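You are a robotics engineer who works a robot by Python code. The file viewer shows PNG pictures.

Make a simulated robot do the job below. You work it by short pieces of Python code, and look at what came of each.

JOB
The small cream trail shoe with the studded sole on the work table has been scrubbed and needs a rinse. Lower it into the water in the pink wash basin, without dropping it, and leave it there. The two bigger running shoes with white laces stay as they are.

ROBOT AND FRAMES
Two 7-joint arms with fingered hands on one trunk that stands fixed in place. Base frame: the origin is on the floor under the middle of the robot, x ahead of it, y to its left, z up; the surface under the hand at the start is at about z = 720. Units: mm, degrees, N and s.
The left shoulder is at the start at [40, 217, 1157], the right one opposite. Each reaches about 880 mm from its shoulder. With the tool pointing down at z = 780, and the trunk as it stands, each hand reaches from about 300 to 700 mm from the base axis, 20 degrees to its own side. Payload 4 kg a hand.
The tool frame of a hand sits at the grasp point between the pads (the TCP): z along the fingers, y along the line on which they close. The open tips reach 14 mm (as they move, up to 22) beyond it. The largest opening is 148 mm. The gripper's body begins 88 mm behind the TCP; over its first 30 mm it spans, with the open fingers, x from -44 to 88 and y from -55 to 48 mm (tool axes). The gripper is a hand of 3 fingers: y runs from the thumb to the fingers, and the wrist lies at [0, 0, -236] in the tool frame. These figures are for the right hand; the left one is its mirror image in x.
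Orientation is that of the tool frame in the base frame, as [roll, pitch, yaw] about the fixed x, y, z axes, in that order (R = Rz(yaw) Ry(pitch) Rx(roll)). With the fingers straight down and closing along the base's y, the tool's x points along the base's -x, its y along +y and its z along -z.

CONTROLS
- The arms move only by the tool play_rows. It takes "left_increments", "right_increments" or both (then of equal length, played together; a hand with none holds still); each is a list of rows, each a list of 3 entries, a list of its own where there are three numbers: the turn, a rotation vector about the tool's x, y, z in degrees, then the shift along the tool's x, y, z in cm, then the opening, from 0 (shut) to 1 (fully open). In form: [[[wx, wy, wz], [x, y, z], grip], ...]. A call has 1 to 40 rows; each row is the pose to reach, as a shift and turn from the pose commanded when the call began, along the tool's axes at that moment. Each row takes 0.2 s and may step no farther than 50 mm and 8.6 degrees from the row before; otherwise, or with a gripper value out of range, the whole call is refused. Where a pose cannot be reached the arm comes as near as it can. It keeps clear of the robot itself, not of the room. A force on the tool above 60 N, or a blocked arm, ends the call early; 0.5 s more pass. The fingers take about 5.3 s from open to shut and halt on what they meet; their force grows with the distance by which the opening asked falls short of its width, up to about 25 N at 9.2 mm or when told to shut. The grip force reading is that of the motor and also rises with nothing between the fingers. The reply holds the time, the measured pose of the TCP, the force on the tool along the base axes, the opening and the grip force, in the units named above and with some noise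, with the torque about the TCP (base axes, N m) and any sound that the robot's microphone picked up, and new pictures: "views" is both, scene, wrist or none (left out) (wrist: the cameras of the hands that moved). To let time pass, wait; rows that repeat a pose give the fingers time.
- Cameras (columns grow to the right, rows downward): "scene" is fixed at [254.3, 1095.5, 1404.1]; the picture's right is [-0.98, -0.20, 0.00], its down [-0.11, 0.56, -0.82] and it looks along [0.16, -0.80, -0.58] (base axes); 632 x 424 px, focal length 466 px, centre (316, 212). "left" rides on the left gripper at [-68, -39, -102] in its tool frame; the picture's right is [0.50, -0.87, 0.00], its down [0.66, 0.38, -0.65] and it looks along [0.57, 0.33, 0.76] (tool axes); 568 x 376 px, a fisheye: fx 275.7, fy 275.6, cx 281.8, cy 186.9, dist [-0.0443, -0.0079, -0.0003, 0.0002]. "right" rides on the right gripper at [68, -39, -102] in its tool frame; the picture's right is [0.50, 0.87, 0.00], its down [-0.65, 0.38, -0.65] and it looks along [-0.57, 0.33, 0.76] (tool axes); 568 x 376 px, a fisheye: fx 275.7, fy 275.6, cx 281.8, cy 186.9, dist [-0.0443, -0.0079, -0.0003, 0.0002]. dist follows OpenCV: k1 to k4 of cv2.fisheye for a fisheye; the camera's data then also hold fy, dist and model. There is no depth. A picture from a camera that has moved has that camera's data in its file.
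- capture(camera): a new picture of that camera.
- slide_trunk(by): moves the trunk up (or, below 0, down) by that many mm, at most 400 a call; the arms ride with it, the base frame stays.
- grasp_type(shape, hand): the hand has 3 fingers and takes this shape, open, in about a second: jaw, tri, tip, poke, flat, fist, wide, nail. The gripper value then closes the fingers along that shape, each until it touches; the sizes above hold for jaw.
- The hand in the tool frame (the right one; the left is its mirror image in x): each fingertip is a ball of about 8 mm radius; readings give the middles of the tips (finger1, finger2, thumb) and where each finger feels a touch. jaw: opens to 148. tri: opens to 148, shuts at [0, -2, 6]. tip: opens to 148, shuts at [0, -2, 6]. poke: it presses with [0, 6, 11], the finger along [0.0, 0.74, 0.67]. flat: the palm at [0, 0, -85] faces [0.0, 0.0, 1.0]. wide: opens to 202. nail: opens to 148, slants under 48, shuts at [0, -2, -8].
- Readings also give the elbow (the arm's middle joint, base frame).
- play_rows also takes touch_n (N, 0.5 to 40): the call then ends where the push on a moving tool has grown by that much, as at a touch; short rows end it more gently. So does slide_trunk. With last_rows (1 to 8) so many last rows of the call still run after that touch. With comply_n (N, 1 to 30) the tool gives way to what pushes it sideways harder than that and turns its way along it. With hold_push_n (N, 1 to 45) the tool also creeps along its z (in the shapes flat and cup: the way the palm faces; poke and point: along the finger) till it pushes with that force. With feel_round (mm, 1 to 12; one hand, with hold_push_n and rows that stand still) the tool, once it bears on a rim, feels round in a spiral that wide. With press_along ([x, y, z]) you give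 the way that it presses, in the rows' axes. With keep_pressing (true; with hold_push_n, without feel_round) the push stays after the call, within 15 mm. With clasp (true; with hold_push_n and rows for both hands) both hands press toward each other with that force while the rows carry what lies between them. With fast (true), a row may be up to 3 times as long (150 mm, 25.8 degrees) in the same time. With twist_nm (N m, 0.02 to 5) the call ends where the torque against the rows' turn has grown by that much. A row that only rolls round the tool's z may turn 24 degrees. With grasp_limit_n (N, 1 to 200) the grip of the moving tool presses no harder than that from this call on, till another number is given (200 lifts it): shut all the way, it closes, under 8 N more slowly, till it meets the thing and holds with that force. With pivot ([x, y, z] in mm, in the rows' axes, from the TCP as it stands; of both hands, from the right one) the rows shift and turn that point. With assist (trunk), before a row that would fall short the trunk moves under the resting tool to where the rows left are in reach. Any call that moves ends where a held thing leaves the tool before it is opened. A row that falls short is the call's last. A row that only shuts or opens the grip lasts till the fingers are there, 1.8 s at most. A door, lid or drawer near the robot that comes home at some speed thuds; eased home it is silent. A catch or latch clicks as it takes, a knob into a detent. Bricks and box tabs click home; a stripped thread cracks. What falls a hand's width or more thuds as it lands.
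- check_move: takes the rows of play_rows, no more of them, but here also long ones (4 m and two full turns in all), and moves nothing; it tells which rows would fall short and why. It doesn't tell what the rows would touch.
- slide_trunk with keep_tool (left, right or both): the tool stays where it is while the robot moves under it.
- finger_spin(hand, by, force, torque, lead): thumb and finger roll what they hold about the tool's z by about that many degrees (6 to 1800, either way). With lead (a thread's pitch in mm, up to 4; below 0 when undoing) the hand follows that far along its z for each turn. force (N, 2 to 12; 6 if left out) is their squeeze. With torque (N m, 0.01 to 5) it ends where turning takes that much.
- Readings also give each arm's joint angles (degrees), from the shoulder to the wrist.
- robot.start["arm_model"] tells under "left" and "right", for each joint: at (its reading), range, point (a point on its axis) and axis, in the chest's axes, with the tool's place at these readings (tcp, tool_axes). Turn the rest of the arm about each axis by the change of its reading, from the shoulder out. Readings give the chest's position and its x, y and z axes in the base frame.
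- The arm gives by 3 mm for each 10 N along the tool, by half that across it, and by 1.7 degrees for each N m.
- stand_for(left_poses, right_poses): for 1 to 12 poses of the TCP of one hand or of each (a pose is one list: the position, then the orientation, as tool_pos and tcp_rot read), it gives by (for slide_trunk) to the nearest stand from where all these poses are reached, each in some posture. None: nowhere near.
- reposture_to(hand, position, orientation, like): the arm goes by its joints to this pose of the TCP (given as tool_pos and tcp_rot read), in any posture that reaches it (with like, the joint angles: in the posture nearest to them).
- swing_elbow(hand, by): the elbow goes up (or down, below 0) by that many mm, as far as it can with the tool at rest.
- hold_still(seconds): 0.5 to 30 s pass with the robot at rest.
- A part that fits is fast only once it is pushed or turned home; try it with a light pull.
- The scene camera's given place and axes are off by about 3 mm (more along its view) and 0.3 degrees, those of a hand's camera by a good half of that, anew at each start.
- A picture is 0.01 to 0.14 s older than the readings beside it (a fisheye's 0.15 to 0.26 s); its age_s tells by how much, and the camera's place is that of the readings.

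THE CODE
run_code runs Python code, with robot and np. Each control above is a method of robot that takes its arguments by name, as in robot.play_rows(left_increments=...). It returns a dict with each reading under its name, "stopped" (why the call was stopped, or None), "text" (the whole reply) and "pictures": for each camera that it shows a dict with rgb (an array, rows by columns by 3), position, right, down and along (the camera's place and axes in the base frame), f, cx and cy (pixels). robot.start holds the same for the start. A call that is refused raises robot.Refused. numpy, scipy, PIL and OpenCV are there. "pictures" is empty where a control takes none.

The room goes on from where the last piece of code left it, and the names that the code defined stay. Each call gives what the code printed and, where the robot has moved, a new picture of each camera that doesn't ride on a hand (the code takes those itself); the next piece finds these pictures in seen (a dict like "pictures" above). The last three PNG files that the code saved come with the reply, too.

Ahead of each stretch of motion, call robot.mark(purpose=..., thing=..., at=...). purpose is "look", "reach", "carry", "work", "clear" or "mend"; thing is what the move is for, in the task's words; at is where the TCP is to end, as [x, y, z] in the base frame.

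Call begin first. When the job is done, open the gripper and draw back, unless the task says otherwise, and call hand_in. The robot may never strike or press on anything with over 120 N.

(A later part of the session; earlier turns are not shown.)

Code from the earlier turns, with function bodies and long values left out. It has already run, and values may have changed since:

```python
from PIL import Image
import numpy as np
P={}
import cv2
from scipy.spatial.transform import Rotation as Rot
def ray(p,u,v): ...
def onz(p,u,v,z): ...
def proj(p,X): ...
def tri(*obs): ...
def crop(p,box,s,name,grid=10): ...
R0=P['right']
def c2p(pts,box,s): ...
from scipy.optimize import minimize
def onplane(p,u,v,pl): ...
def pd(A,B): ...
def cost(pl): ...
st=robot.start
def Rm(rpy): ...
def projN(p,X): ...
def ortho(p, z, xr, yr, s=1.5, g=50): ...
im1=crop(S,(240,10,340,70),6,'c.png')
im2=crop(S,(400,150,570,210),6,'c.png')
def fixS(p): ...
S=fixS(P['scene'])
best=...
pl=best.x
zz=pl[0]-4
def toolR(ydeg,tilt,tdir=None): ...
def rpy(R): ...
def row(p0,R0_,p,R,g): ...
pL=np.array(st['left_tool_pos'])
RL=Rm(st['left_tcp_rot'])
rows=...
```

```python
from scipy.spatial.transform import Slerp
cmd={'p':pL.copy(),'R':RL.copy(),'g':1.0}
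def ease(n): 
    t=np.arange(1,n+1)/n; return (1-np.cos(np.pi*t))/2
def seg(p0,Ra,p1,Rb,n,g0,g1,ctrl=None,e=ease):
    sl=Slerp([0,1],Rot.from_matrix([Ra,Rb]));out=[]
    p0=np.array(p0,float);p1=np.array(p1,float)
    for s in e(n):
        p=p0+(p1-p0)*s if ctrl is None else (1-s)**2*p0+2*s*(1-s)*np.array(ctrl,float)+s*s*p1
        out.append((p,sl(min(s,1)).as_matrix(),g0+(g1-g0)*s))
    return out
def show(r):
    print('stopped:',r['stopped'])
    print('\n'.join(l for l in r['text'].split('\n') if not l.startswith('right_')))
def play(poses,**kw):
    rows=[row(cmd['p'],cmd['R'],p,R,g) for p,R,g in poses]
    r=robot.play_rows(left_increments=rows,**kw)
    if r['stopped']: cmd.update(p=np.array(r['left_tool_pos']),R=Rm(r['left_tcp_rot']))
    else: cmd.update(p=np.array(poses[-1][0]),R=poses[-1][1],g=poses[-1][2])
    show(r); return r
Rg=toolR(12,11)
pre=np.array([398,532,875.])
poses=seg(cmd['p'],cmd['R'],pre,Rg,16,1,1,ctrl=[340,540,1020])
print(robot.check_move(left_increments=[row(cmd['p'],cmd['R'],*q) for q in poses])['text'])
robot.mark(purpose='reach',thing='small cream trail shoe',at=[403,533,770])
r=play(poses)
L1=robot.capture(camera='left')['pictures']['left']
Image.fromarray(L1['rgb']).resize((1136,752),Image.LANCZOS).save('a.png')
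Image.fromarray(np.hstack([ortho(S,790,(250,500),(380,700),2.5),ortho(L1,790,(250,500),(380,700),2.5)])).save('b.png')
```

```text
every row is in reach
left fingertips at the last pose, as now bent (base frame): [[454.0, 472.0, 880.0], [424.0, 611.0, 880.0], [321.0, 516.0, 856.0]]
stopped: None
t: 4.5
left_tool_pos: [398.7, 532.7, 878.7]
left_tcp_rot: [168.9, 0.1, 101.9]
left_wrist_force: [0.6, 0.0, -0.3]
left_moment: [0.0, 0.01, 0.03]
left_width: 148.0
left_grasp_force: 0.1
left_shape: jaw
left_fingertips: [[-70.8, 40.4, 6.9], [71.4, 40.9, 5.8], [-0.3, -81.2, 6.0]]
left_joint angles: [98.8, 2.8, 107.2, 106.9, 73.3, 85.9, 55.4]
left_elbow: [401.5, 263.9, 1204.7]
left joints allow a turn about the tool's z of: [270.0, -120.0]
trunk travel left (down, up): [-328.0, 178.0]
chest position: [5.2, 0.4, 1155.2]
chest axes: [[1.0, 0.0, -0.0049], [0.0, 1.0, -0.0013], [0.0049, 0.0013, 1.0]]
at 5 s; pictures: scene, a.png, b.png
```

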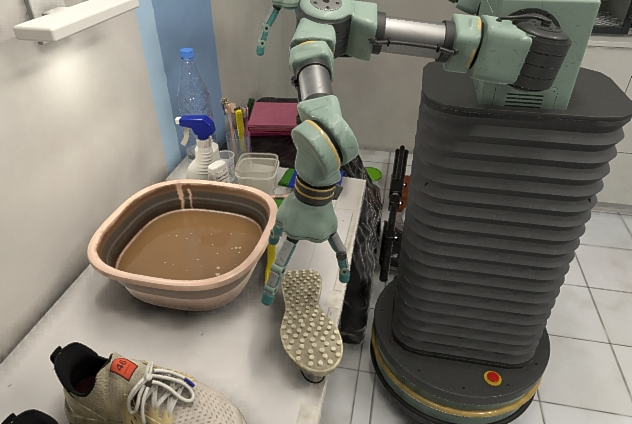

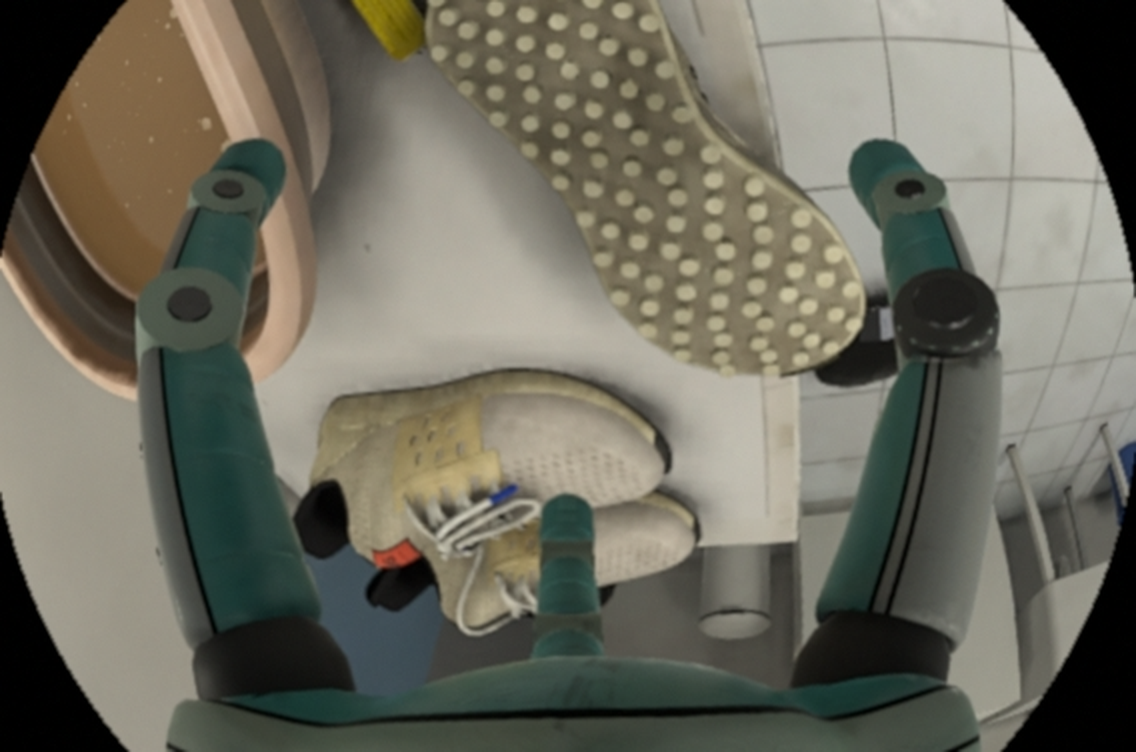

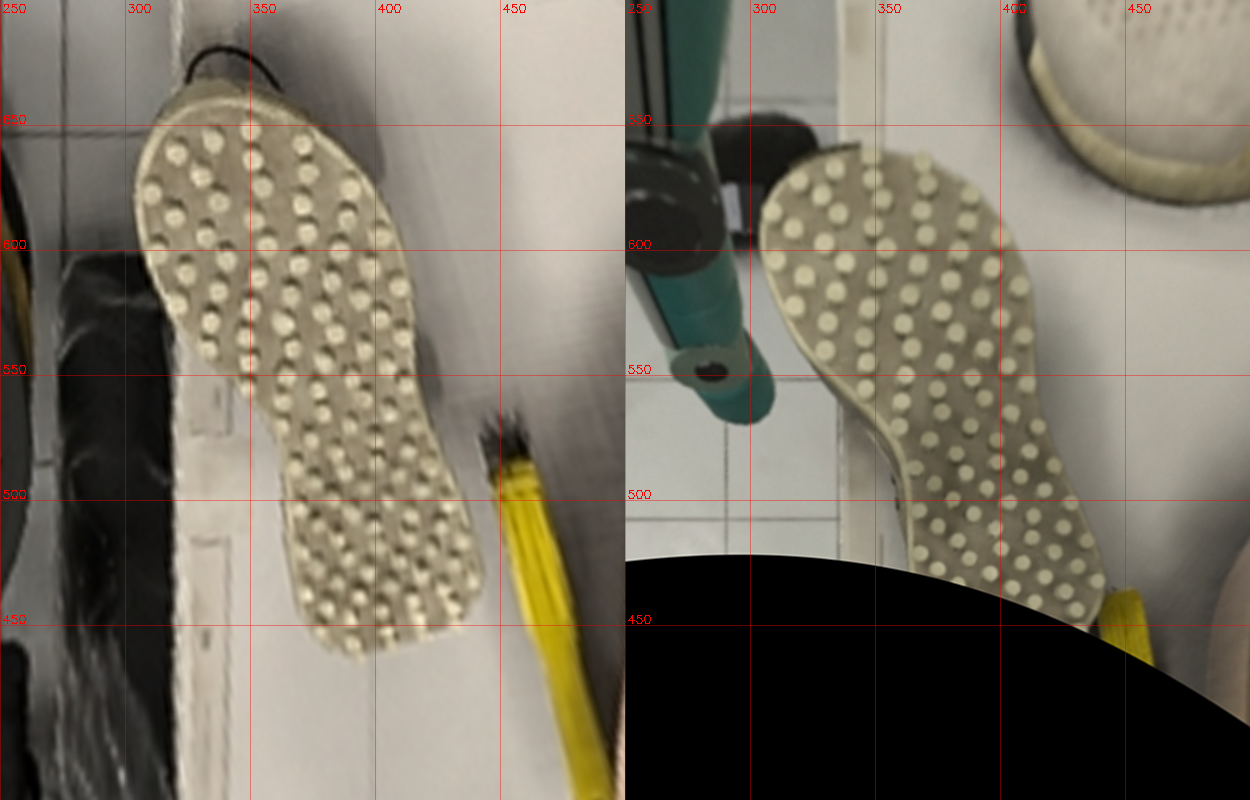

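```python
gp=np.array([402,532,776.])
robot.mark(purpose='reach',thing='small cream trail shoe',at=gp.tolist())
poses=seg(cmd['p'],cmd['R'],gp,Rg,8,1,1)
r=play(poses)
ok=(not r['stopped']) and np.linalg.norm(r['left_wrist_force'])<4
if ok:
    r=play([(gp,Rg,0.0)]*2,grasp_limit_n=22,views='wrist')
    L2=r['pictures']['left']
    Image.fromarray(L2['rgb']).resize((1136,752),Image.LANCZOS).save('a.png')
    s=robot.capture(camera='scene')['pictures']['scene']; crop(s,(230,220,390,400),5,'b.png')
```

```text
stopped: None
t: 6.5
left_tool_pos: [402.9, 532.5, 779.1]
left_tcp_rot: [169.0, 0.1, 101.9]
left_wrist_force: [0.2, -0.4, -0.5]
left_moment: [-0.01, 0.03, 0.04]
left_width: 148.0
left_grasp_force: 0.0
left_shape: jaw
left_fingertips: [[-70.8, 40.4, 6.9], [71.4, 40.9, 5.8], [-0.3, -81.2, 6.0]]
left_joint angles: [85.9, 3.9, 113.1, 100.8, 87.0, 83.0, 56.6]
left_elbow: [400.2, 271.4, 1119.4]
left joints allow a turn about the tool's z of: [230.0, -110.0]
trunk travel left (down, up): [-328.0, 178.0]
chest position: [6.0, 0.9, 1157.1]
chest axes: [[1.0, 0.0, -0.0049], [0.0, 1.0, -0.0014], [0.0049, 0.0014, 1.0]]
stopped: None
t: 12.3
left_tool_pos: [402.2, 532.3, 780.1]
left_tcp_rot: [169.0, 0.2, 101.7]
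left_wrist_force: [0.2, 0.7, 0.8]
left_mean force: [0.22, 0.29, 0.53]
left_moment: [-0.02, 0.05, -0.05]
left_width: 56.5
left_grasp_force: 19.0
left_shape: jaw
left_fingertips: [[-18.8, 11.0, 6.0], [10.4, 10.8, 8.0], [-0.4, -64.1, 5.1]]
left_touch: [-, [28.8, 13.4, -17.6], [2.0, -57.7, -17.0]]
left_joint angles: [86.0, 3.8, 113.0, 100.8, 86.8, 83.0, 56.6]
left_elbow: [402.5, 267.2, 1119.5]
left joints allow a turn about the tool's z of: [230.0, -110.0]
trunk travel left (down, up): [-328.0, 178.0]
chest position: [6.0, 0.8, 1157.1]
chest axes: [[1.0, 0.0, -0.0049], [0.0, 1.0, -0.0013], [0.0049, 0.0013, 1.0]]
at 12 s; pictures: scene, a.png, b.png
```

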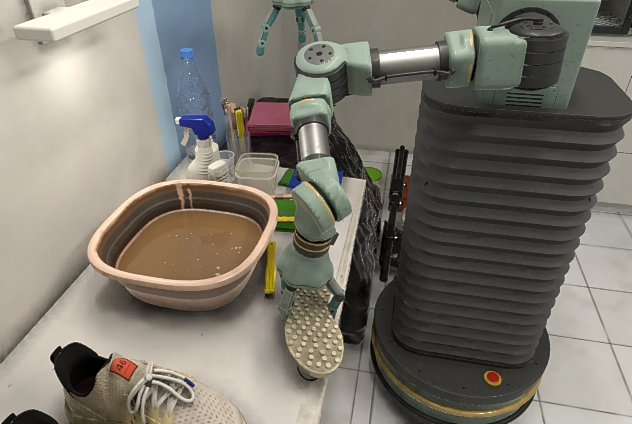

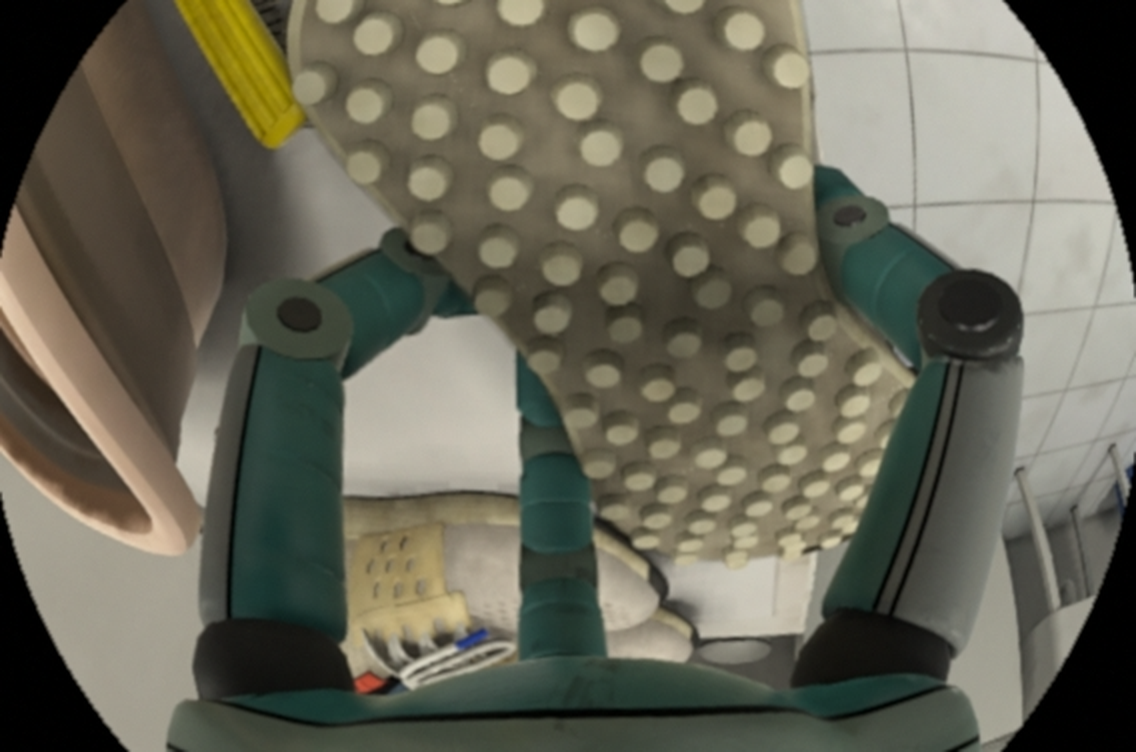

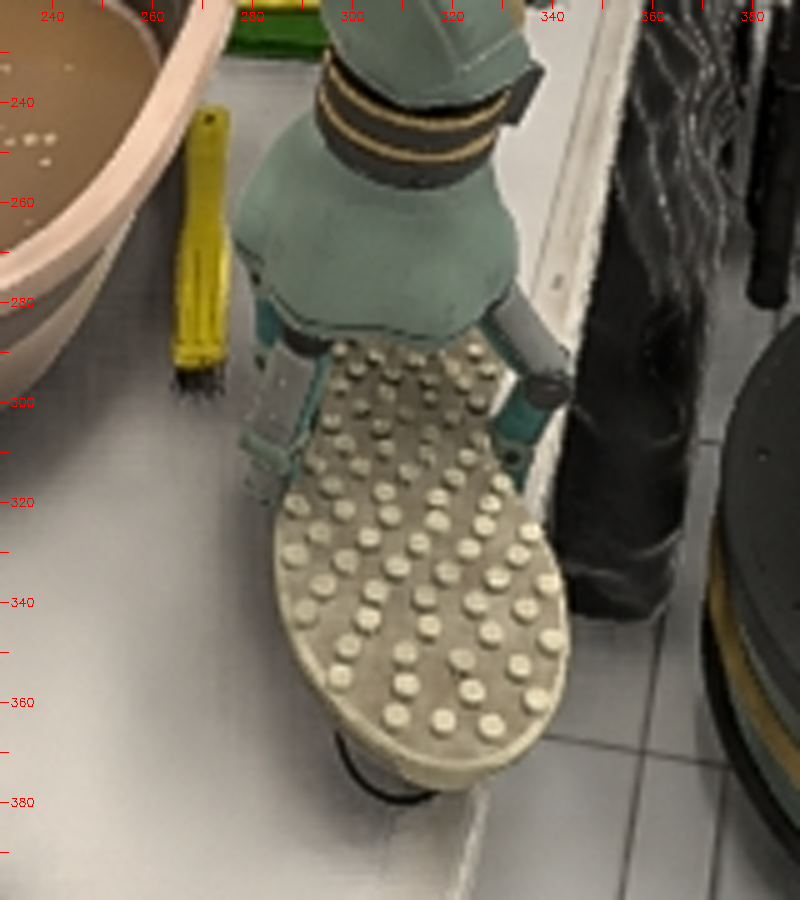

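```python
robot.mark(purpose='carry',thing='small cream trail shoe',at=[675,412,783])
r=play(seg(cmd['p'],cmd['R'],gp+[6,0,35],Rg,5,0,0))
L3=robot.capture(camera='left')['pictures']['left']
Image.fromarray(L3['rgb']).resize((1136,752),Image.LANCZOS).save('a.png')
s3=robot.capture(camera='scene')['pictures']['scene']; crop(s3,(230,220,390,400),5,'b.png')
r3=robot.capture(camera='right')['pictures']['right']; crop(r3,(455,95,568,215),8,'c.png');
```

```text
stopped: None
t: 13.7
left_tool_pos: [408.2, 534.3, 814.6]
left_tcp_rot: [168.8, 0.1, 101.9]
left_wrist_force: [-0.1, 0.6, -3.0]
left_moment: [-0.04, -0.04, -0.02]
left_width: 54.8
left_grasp_force: 21.7
left_shape: jaw
left_fingertips: [[-9.5, 8.0, 2.6], [2.2, 10.2, 4.3], [0.2, -60.8, 5.3]]
left_touch: [[-9.1, 4.2, 3.3], [2.3, 6.2, 1.9], [0.4, -56.0, 3.1]]
left_joint angles: [90.0, 3.2, 110.7, 102.5, 82.3, 84.6, 56.9]
left_elbow: [403.0, 266.1, 1145.7]
left joints allow a turn about the tool's z of: [230.0, -110.0]
trunk travel left (down, up): [-328.0, 178.0]
chest position: [6.1, 1.0, 1157.1]
chest axes: [[1.0, 0.0, -0.0051], [0.0, 1.0, -0.0014], [0.0051, 0.0014, 1.0]]
at 14 s; pictures: scene, a.png, b.png, c.png
```

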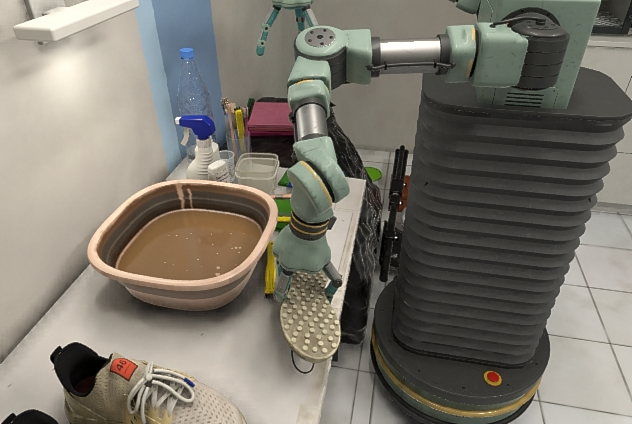

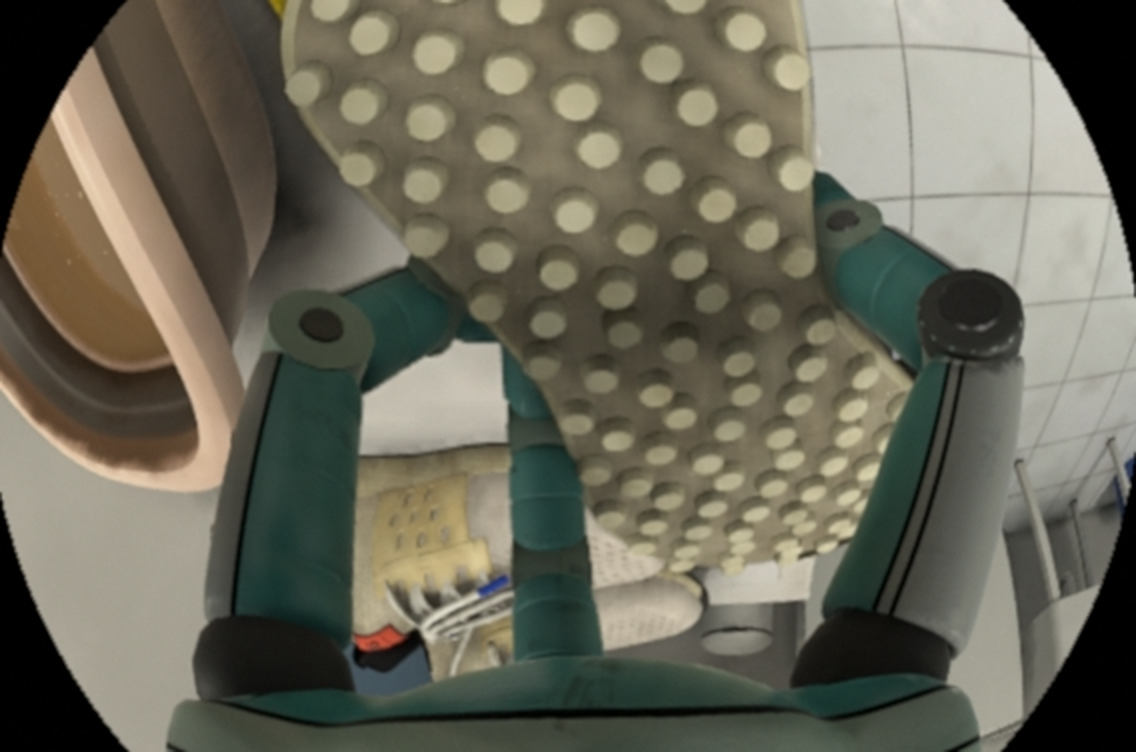

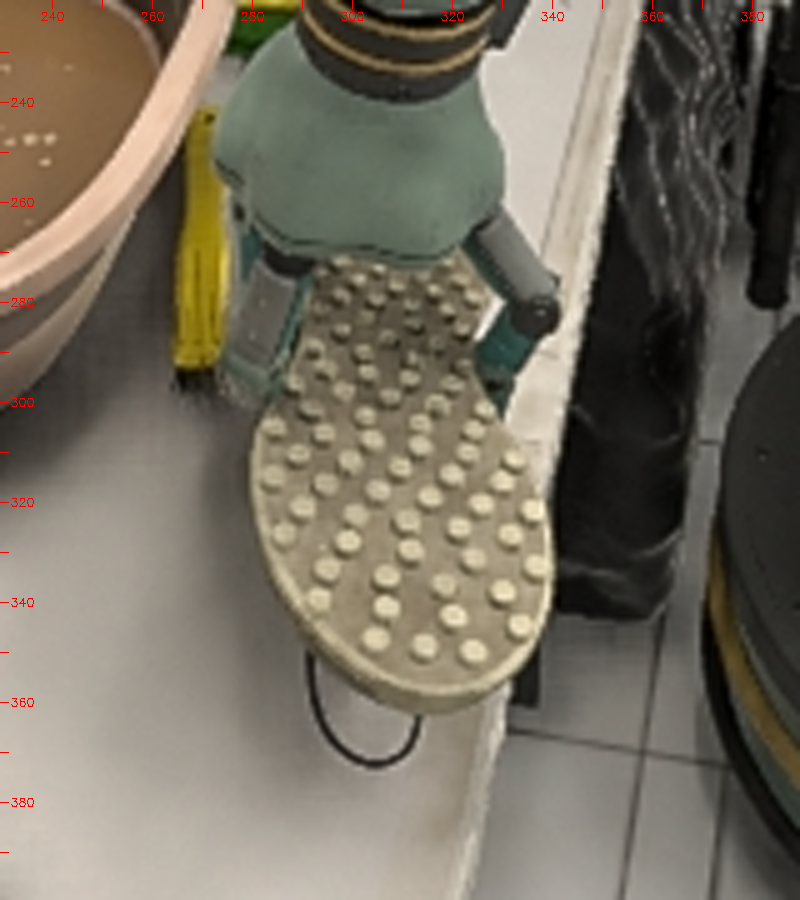

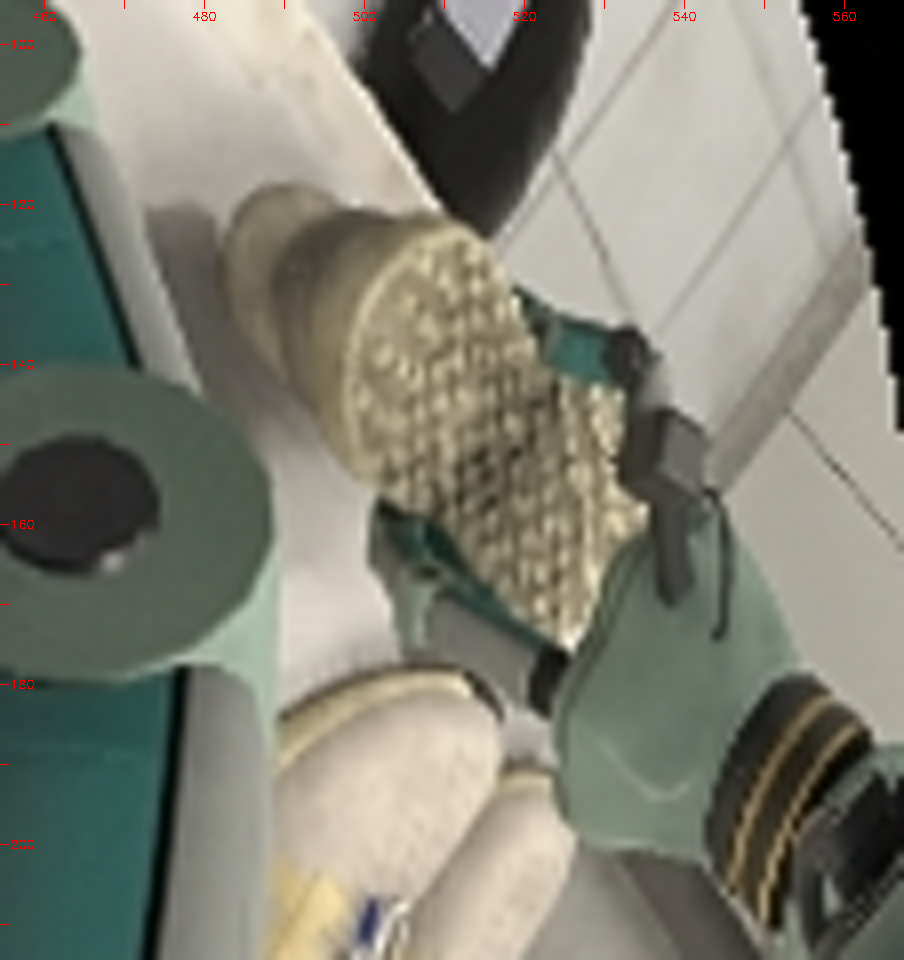

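```python
Image.fromarray(np.hstack([ortho(fixS(s3),824,(250,500),(380,700),2),ortho(L3,824,(250,500),(380,700),2),ortho(r3,822,(250,500),(380,700),2)])).save('a.png')
Image.fromarray(np.hstack([ortho(S,834,(400,900),(150,650),1.3),ortho(L1,834,(400,900),(150,650),1.3)])).save('b.png')
crop(S,(0,0,170,80),6,'c.png');
```

```text
at 14 s; pictures: a.png, b.png, c.png
```

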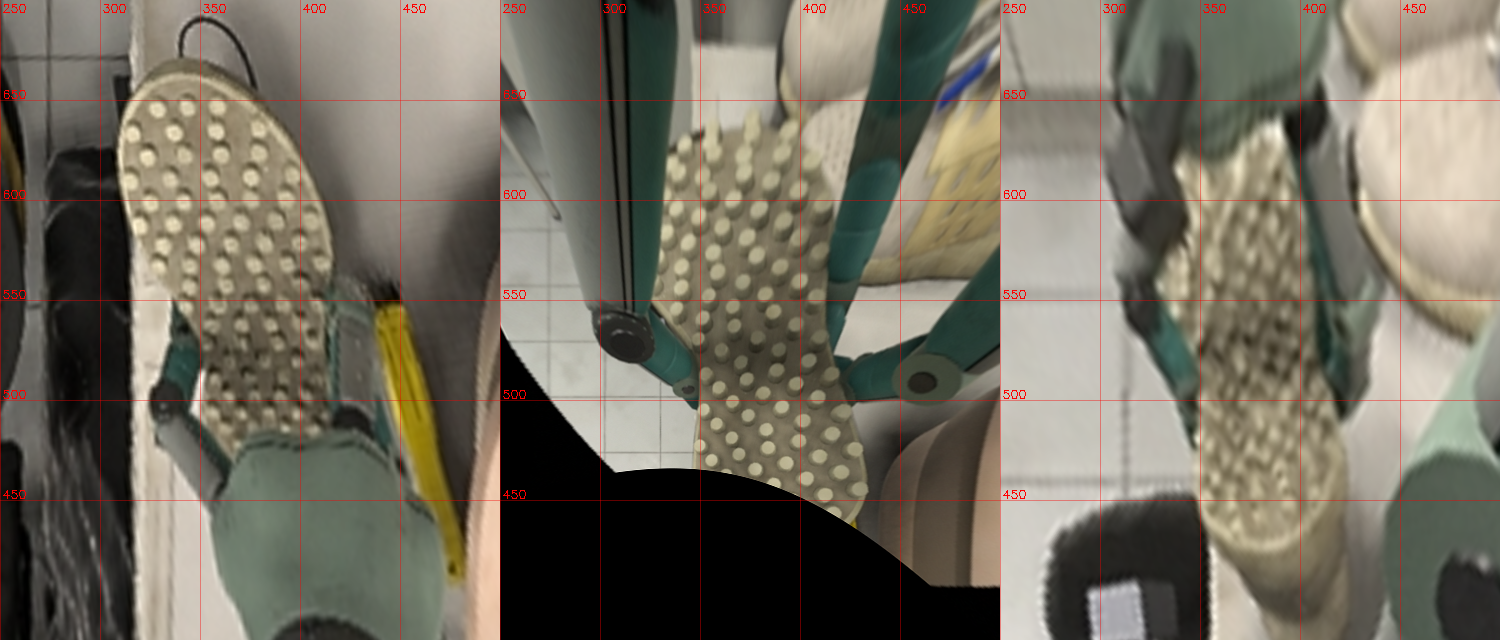

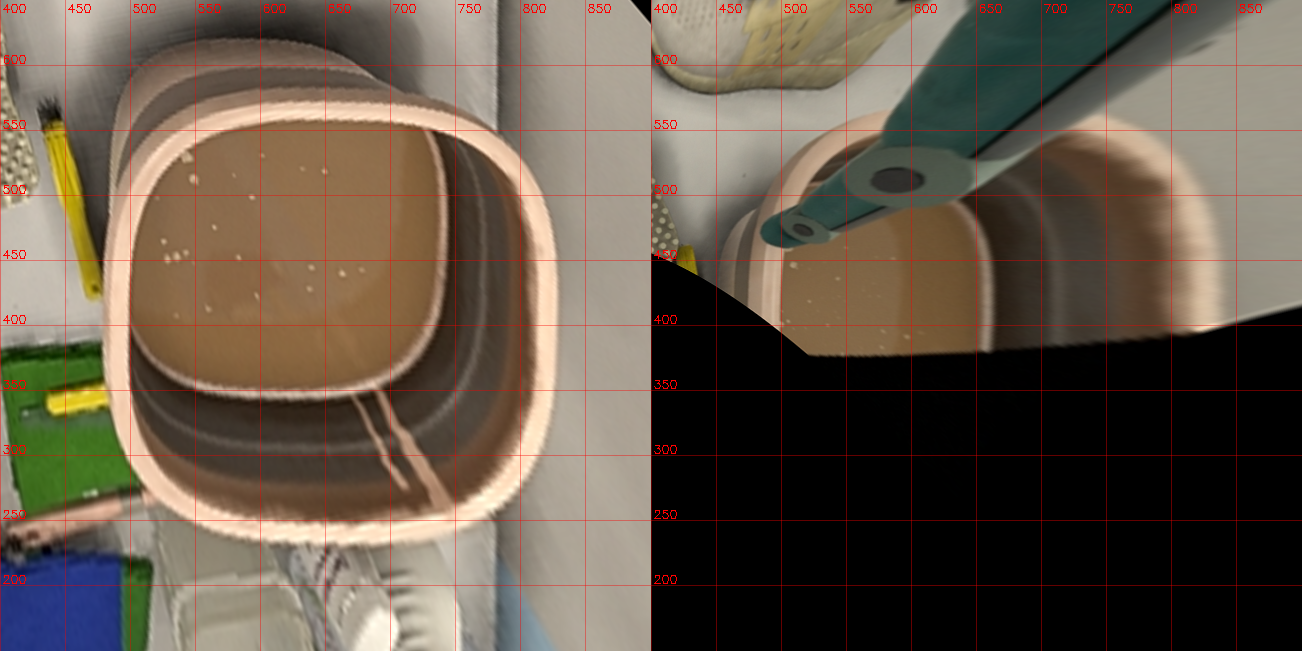

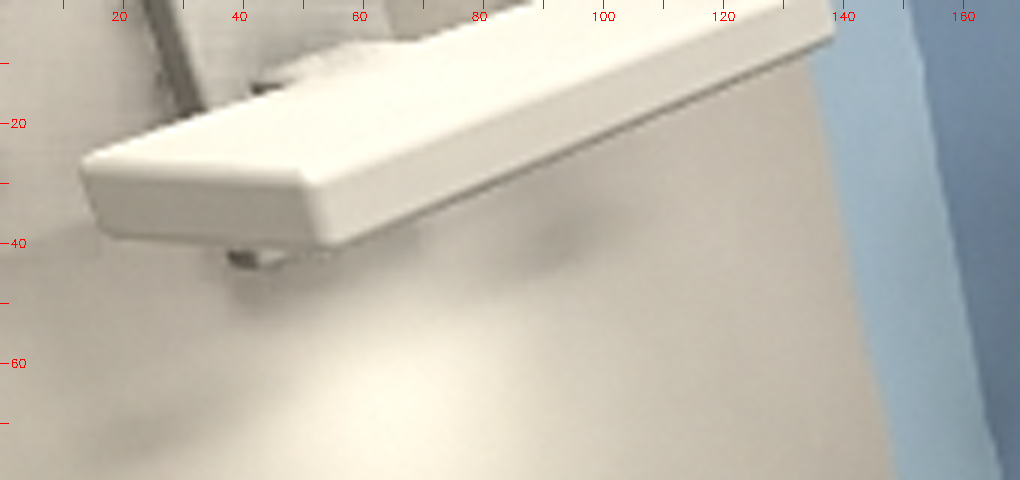

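```python
from scipy import ndimage as ndi
from scipy.optimize import least_squares
from scipy.spatial import cKDTree
def studs(p,z,xr,yr,s=3):
    xs=np.arange(xr[0],xr[1],1/s);ys=np.arange(yr[1],yr[0],-1/s)
    X,Y=np.meshgrid(xs,ys);u,v=projN(p,np.stack([X,Y,np.full_like(X,z)],-1))
    im=cv2.remap(p['rgb'],u.astype(np.float32),v.astype(np.float32),cv2.INTER_CUBIC)
    g=im[...,:2].astype(float).mean(-1)
    d=ndi.gaussian_filter(g,1.6*s)-ndi.gaussian_filter(g,3.5*s)
    yel=ndi.gaussian_filter(im[...,0].astype(float)-im[...,2],s)
    m=(d==ndi.maximum_filter(d,6*s))&(d>6)&(yel>17)
    ii,jj=np.nonzero(m)
    for i,j in zip(ii,jj): cv2.circle(im,(int(j),int(i)),2,(255,0,0),-1)
    return np.stack([X[m],Y[m],np.full(m.sum(),float(z))],1),np.stack([u[m],v[m]],1),im
X1,uv1,i1=studs(L1,790,(310,445),(460,600))
X3,uv3,i3=studs(L3,824,(310,445),(460,600))
Image.fromarray(np.hstack([i1,i3])).save('a.png')
c1=np.array([388,530,790.])
def back(q):
    Rq=Rot.from_rotvec(q[:3],degrees=True).as_matrix(); c=c1+q[3:]; n=Rq[:,2]
    D=np.array([ray(L3,*w)[1] for w in uv3]) if 'D3' not in globals() else D3
    o=L3['position']; Xw=o+D*(((c-o)@n)/(D@n))[:,None]
    return (Xw-c)@Rq+c1
D3=np.array([ray(L3,*w)[1] for w in uv3])
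T=cKDTree(X1[:,:2])
def res(q):
    B=back(q)[:,:2]; d,i=T.query(B); return (B-X1[i,:2]).ravel()
rng=np.random.default_rng(0);out=[]
for k in range(400):
    q0=np.array([0,-6,-8,-8,0,34])+rng.normal(size=6)*[3,5,3,4,4,3]
    f=least_squares(res,q0,loss='cauchy',f_scale=0.7,max_nfev=30); out.append((f.cost,f.x))
out.sort(key=lambda a:a[0])
for c,x in out[:5]: print(round(c,1),x)
print([round(c,1) for c,x in out[::20]],len(X3))
```

```text
37.9 [  0.4 -10.5  -8.4 -11.1  -5.5  41.8]
37.9 [  0.4 -10.5  -8.4 -11.1  -5.5  41.8]
37.9 [  0.4 -10.5  -8.4 -11.1  -5.5  41.8]
37.9 [  0.4 -10.5  -8.4 -11.1  -5.5  41.8]
37.9 [  0.4 -10.5  -8.4 -11.1  -5.5  41.8]
[np.float64(37.9), np.float64(37.9), np.float64(37.9), np.float64(37.9), np.float64(37.9), np.float64(37.9), np.float64(37.9), np.float64(37.9), np.float64(73.5), np.float64(80.1), np.float64(88.5), np.float64(91.9), np.float64(93.7), np.float64(96.4), np.float64(98.9), np.float64(101.3), np.float64(103.1), np.float64(105.5), np.float64(109.5), np.float64(116.5)] 84
at 14 s; pictures: a.png
```

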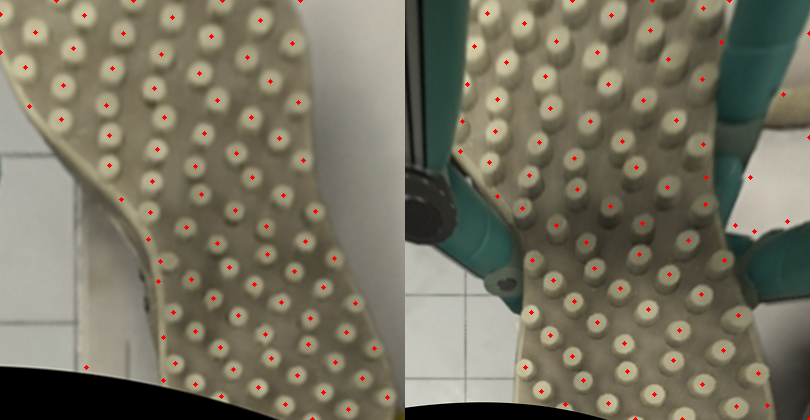

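```python
from scipy.interpolate import CubicSpline
Rp=toolR(27,13.5,20)
W=np.array([cmd['p'],[422,527,920],[530,478,985],[655,416,935],[680,406,842]],float)
d=np.r_[0,np.cumsum(np.linalg.norm(np.diff(W,axis=0),axis=1))];cs=CubicSpline(d/d[-1],W,bc_type=((1,[0,0,d[-1]]),(1,[0,0,-d[-1]])))
sl=Slerp([0,1],Rot.from_matrix([cmd['R'],Rp]))
poses=[(cs(s),sl(np.clip((s-.1)/.75,0,1)).as_matrix(),0.0) for s in ease(24)]
print(np.array([q[0] for q in poses]))
ck=robot.check_move(left_increments=[row(cmd['p'],cmd['R'],*q) for q in poses+[(np.array([680,406,768.]),Rp,0)]])
print(ck['text'])
if 'every row is in reach' in ck['text']:
    robot.mark(purpose='carry',thing='small cream trail shoe',at=[680,406,778])
    r=play(poses)
    L4=robot.capture(camera='left')['pictures']['left']
    Image.fromarray(L4['rgb']).resize((1136,752),Image.LANCZOS).save('a.png')
    s4=robot.capture(camera='scene')['pictures']['scene']; crop(s4,(70,110,300,325),4,'b.png')
    r4=robot.capture(camera='right')['pictures']['right']; crop(r4,(310,110,520,330),4,'c.png')
```

```text
[[408.  532.  813.1]
 [408.  532.  819.4]
 [408.  532.1 830. ]
 [408.1 532.1 844.7]
 [408.9 532.  863.2]
 [411.3 531.2 884.6]
 [416.9 529.1 907.6]
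 [427.9 524.5 930.2]
 [445.8 516.8 950.4]
 [469.8 506.1 966.9]
 [498.6 492.9 978.7]
 [529.9 478.1 985. ]
 [561.5 462.5 985.3]
 [591.2 447.6 979.8]
 [617.6 434.3 968.8]
 [639.2 423.5 953.3]
 [655.5 415.8 934.3]
 [666.6 410.9 913.5]
 [673.4 408.2 893.3]
 [677.3 406.9 875.4]
 [679.1 406.3 860.9]
 [679.8 406.  850.4]
 [680.  406.  844.1]
 [680.  406.  842. ]]
every row is in reach
left fingertips at the last pose, as now bent (base frame): [[693.0, 402.0, 771.0], [689.0, 413.0, 770.0], [629.0, 380.0, 753.0]]
stopped: None
t: 19.9
left_tool_pos: [681.3, 407.0, 846.4]
left_tcp_rot: [166.6, 1.6, 116.8]
left_wrist_force: [-0.8, 0.5, -1.9]
left_moment: [0.02, -0.07, -0.02]
left_width: 53.5
left_grasp_force: 22.4
left_shape: jaw
left_fingertips: [[-12.4, 6.9, 3.1], [3.1, 8.2, 5.3], [-0.2, -62.0, 5.3]]
left_touch: [[-9.9, 2.0, 3.0], [4.8, 4.3, 2.8], [1.0, -57.0, 3.0]]
left_joint angles: [82.5, -5.0, 90.0, 49.1, 76.5, 85.5, 136.4]
left_elbow: [400.2, 217.3, 1107.6]
left joints allow a turn about the tool's z of: [330.0, -30.0]
trunk travel left (down, up): [-328.0, 178.0]
chest position: [4.7, 0.4, 1156.0]
chest axes: [[1.0, 0.0, -0.0057], [0.0, 1.0, -0.0009], [0.0057, 0.0009, 1.0]]
at 20 s; pictures: scene, a.png, b.png, c.png
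```

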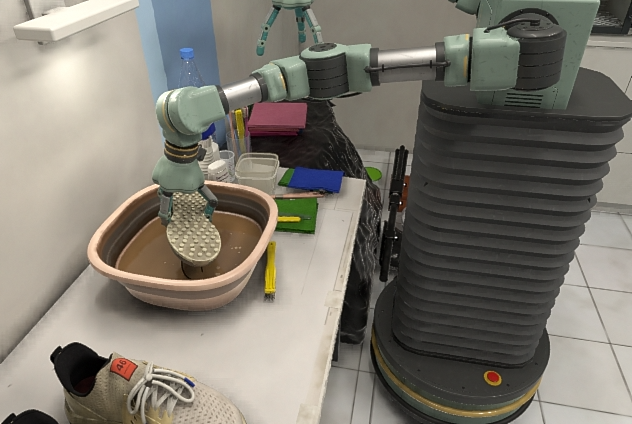

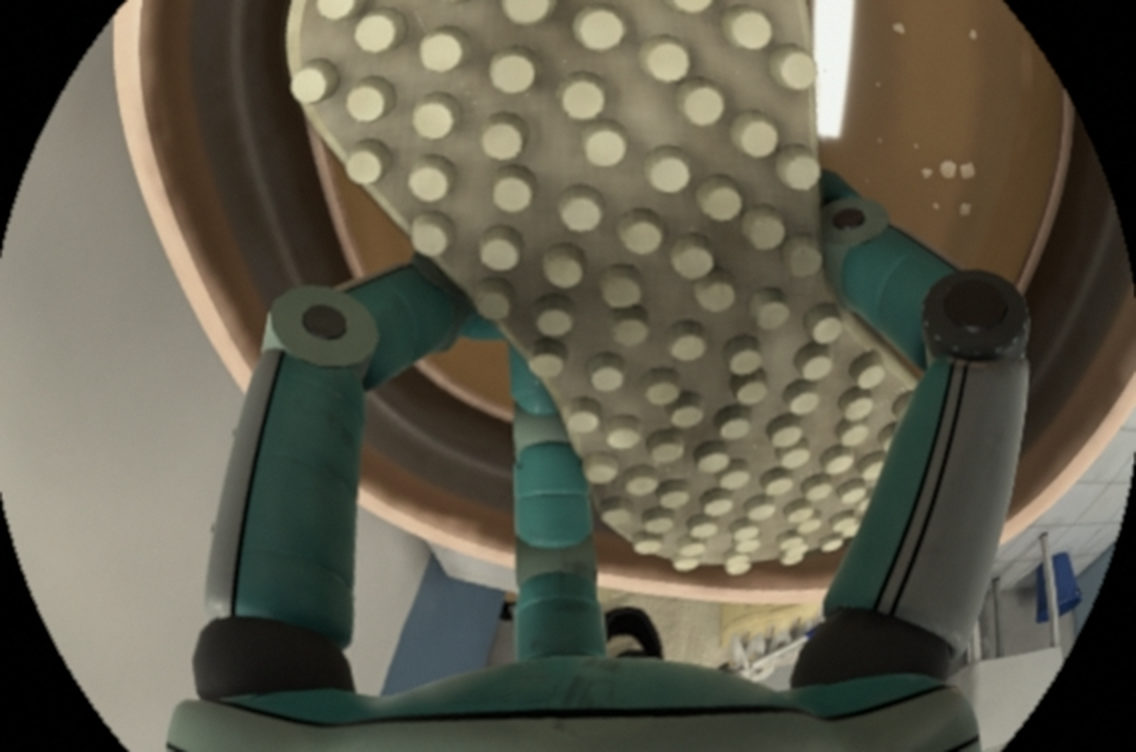

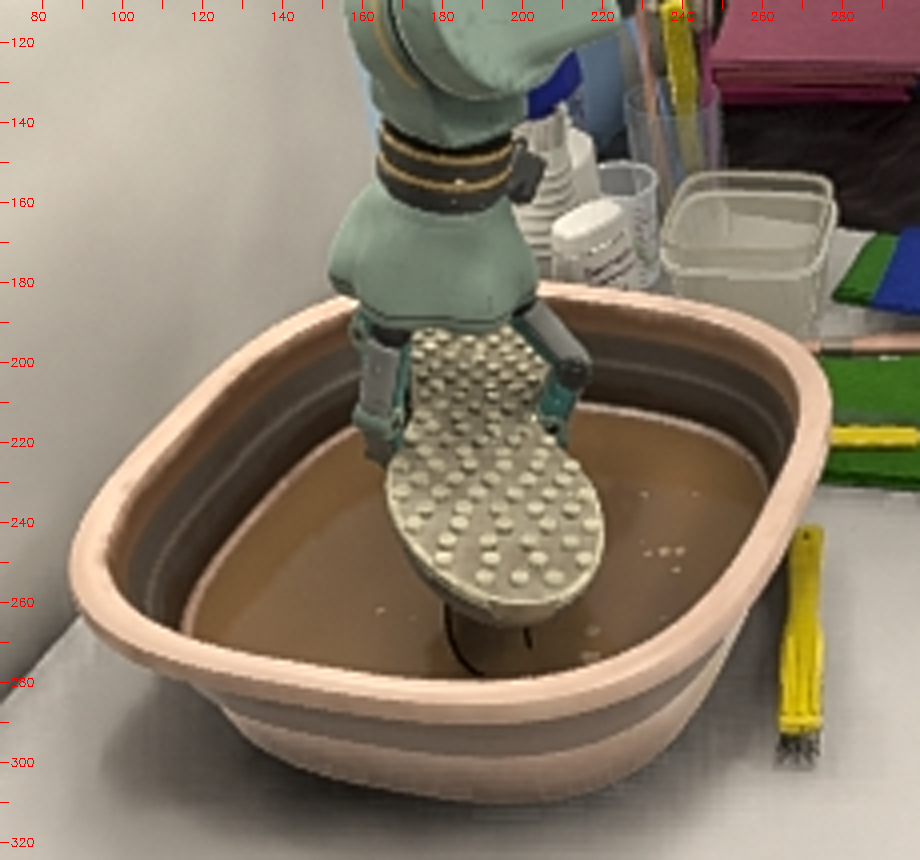

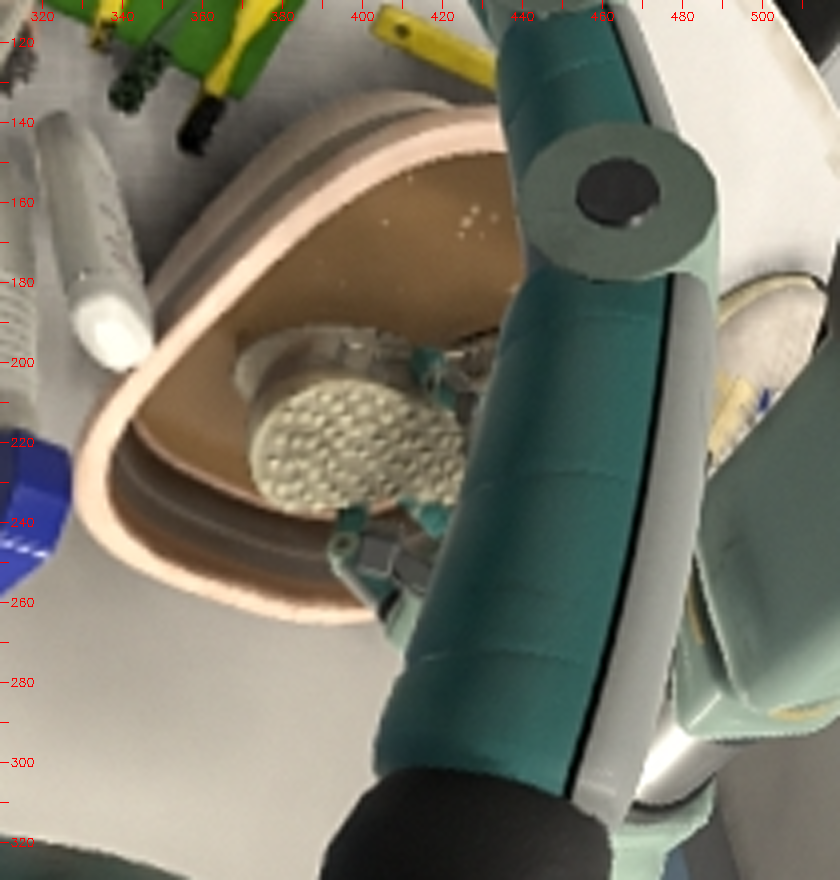

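```python
print('heel sole',onz(r4,373,222,846),'heel collar',onz(r4,368,203,788),'toe',onz(fixS(s4),199,261,848))
print('left edge',onz(fixS(s4),166,232,858),'right edge',onz(fixS(s4),220,243,842))
```

```text
heel sole [700.4 313.7 846. ] heel collar [702.1 318.9 788. ] toe [580.4 517.9 848. ]
left edge [669.  462.5 858. ] right edge [565.  455.4 842. ]
at 20 s; pictures: none, as the robot has not moved
```

```python
end=np.array([684,394,762.])
poses=seg(cmd['p'],cmd['R'],end,Rp,18,0,0,ctrl=[684,394,805],e=lambda n:np.arange(1,n+1)/n)
ck=robot.check_move(left_increments=[row(cmd['p'],cmd['R'],*q) for q in poses]);print(ck['text'])
if 'every row is in reach' in ck['text']:
    robot.mark(purpose='carry',thing='small cream trail shoe',at=[684,394,775])
    r=play(poses,touch_n=3.5)
    L5=robot.capture(camera='left')['pictures']['left']
    Image.fromarray(L5['rgb']).resize((1136,752),Image.LANCZOS).save('a.png')
    s5=robot.capture(camera='scene')['pictures']['scene']; crop(s5,(70,110,300,325),4,'b.png')
    r5=robot.capture(camera='right')['pictures']['right']; crop(r5,(310,110,520,330),4,'c.png')
```

```text
every row is in reach
left fingertips at the last pose, as now bent (base frame): [[696.0, 388.0, 765.0], [691.0, 402.0, 763.0], [632.0, 368.0, 747.0]]
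stopped: stopped in row 16 (left hand): the force on the tool changed by as much as was asked; the commanded pose now lies on the row's line, as far along as the tool got
t: 23.6
left_tool_pos: [683.1, 394.5, 784.9]
left_tcp_rot: [166.8, 1.4, 116.6]
left_wrist_force: [-0.7, -0.1, 0.7]
left_moment: [0.0, 0.09, -0.01]
left_width: 53.5
left_grasp_force: 22.0
left_shape: jaw
left_fingertips: [[-9.8, 8.0, 2.4], [1.5, 10.0, 4.0], [0.5, -60.7, 5.6]]
left_touch: [[-8.2, 5.3, 2.6], [-0.2, 8.2, 3.1], [0.0, -55.6, 4.2]]
left_joint angles: [76.7, -2.9, 89.7, 41.0, 80.8, 79.1, 144.2]
left_elbow: [394.7, 228.2, 1072.8]
left joints allow a turn about the tool's z of: [320.0, -20.0]
trunk travel left (down, up): [-327.0, 178.0]
chest position: [4.4, 0.2, 1156.0]
chest axes: [[1.0, 0.0, -0.0054], [0.0, 1.0, -0.0007], [0.0054, 0.0007, 1.0]]
stopped in row 16 (left hand): the force on the tool changed by as much as was asked; the commanded pose now lies on the row's line, as far along as the tool got
at 24 s; pictures: scene, a.png, b.png, c.png
```

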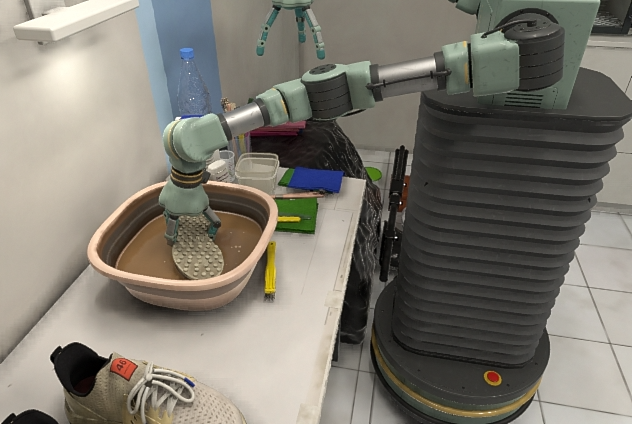

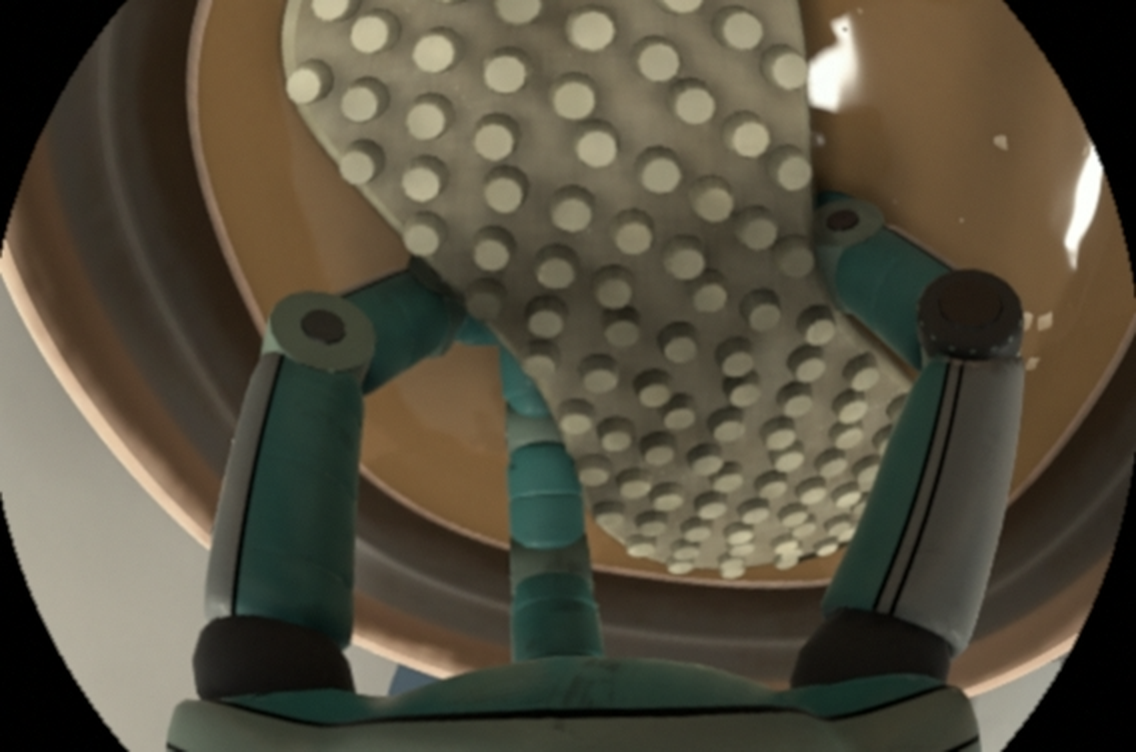

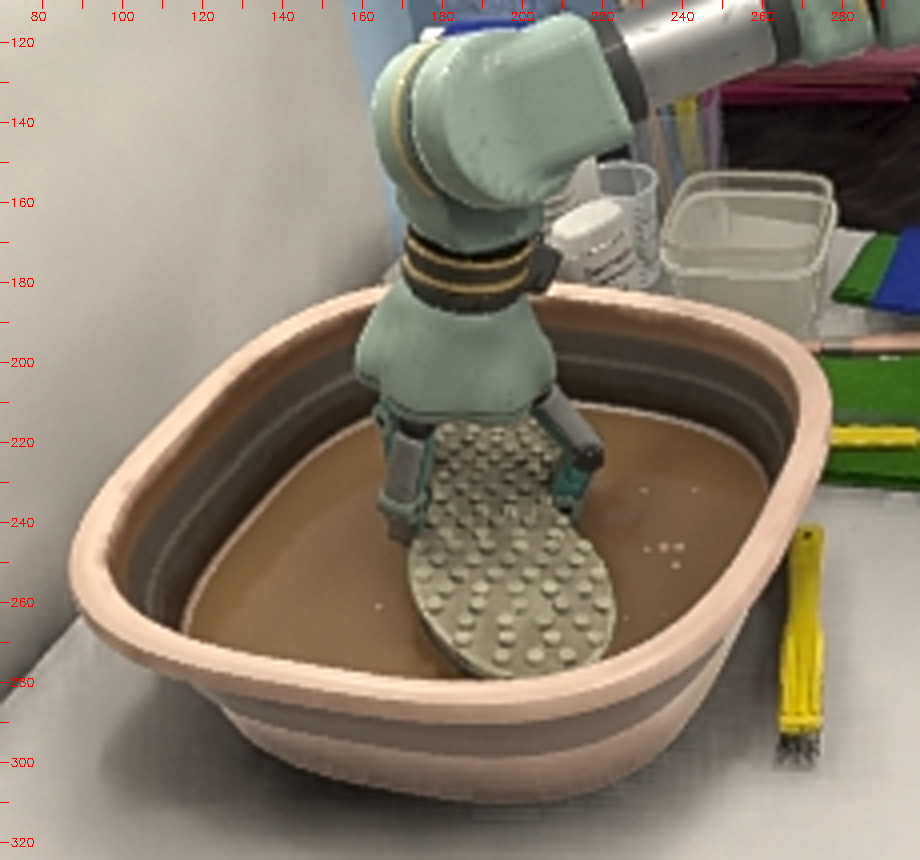

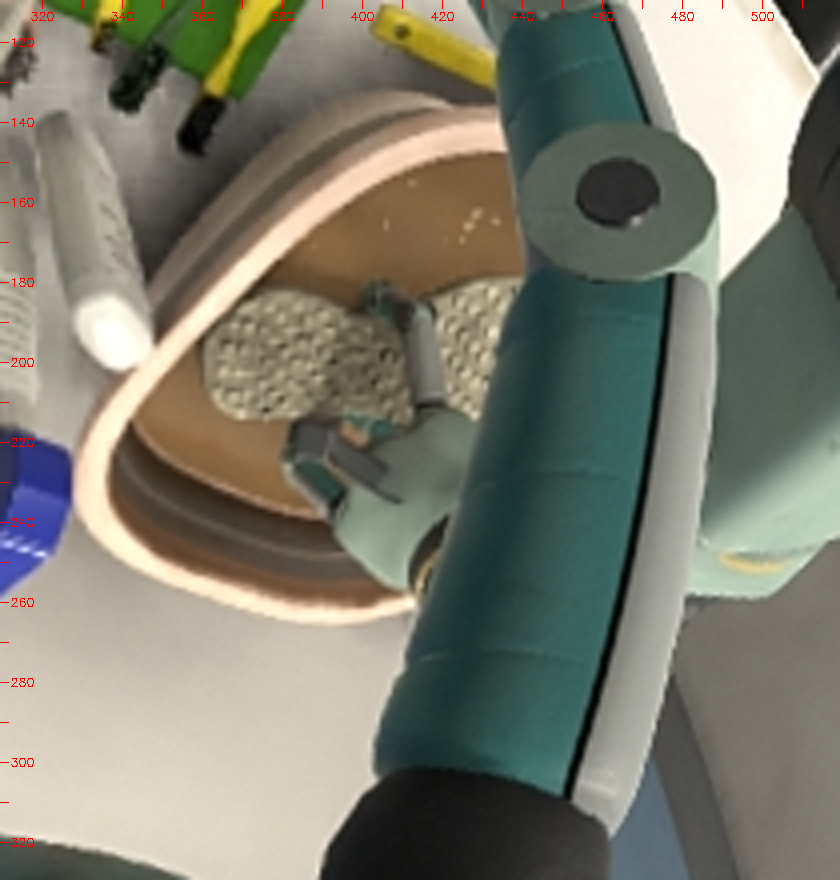

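```python
robot.mark(purpose='clear',thing='small cream trail shoe',at=[560,400,1010])
r=play([(cmd['p'].copy(),cmd['R'],1.0)]*2)
L6=robot.capture(camera='left')['pictures']['left']
Image.fromarray(L6['rgb']).resize((1136,752),Image.LANCZOS).save('a.png')
s6=robot.capture(camera='scene')['pictures']['scene']; crop(s6,(70,110,300,325),4,'b.png');
```

```text
stopped: None
t: 25.0
left_tool_pos: [683.5, 394.5, 784.5]
left_tcp_rot: [166.6, 1.6, 116.7]
left_wrist_force: [0.2, -0.4, -0.4]
left_mean force: [0.02, -0.09, 0.64]
left_moment: [-0.04, 0.03, 0.0]
left_width: 147.4
left_grasp_force: 0.1
left_shape: jaw
left_fingertips: [[-70.5, 41.5, 5.7], [70.5, 41.1, 6.2], [-0.1, -82.2, 6.8]]
left_joint angles: [76.7, -3.0, 89.8, 41.3, 81.0, 78.8, 144.1]
left_elbow: [395.6, 227.2, 1073.7]
left joints allow a turn about the tool's z of: [320.0, -20.0]
trunk travel left (down, up): [-327.0, 178.0]
chest position: [4.5, 0.3, 1156.0]
chest axes: [[1.0, 0.0, -0.0055], [0.0, 1.0, -0.0009], [0.0055, 0.0009, 1.0]]
at 25 s; pictures: scene, a.png, b.png
```

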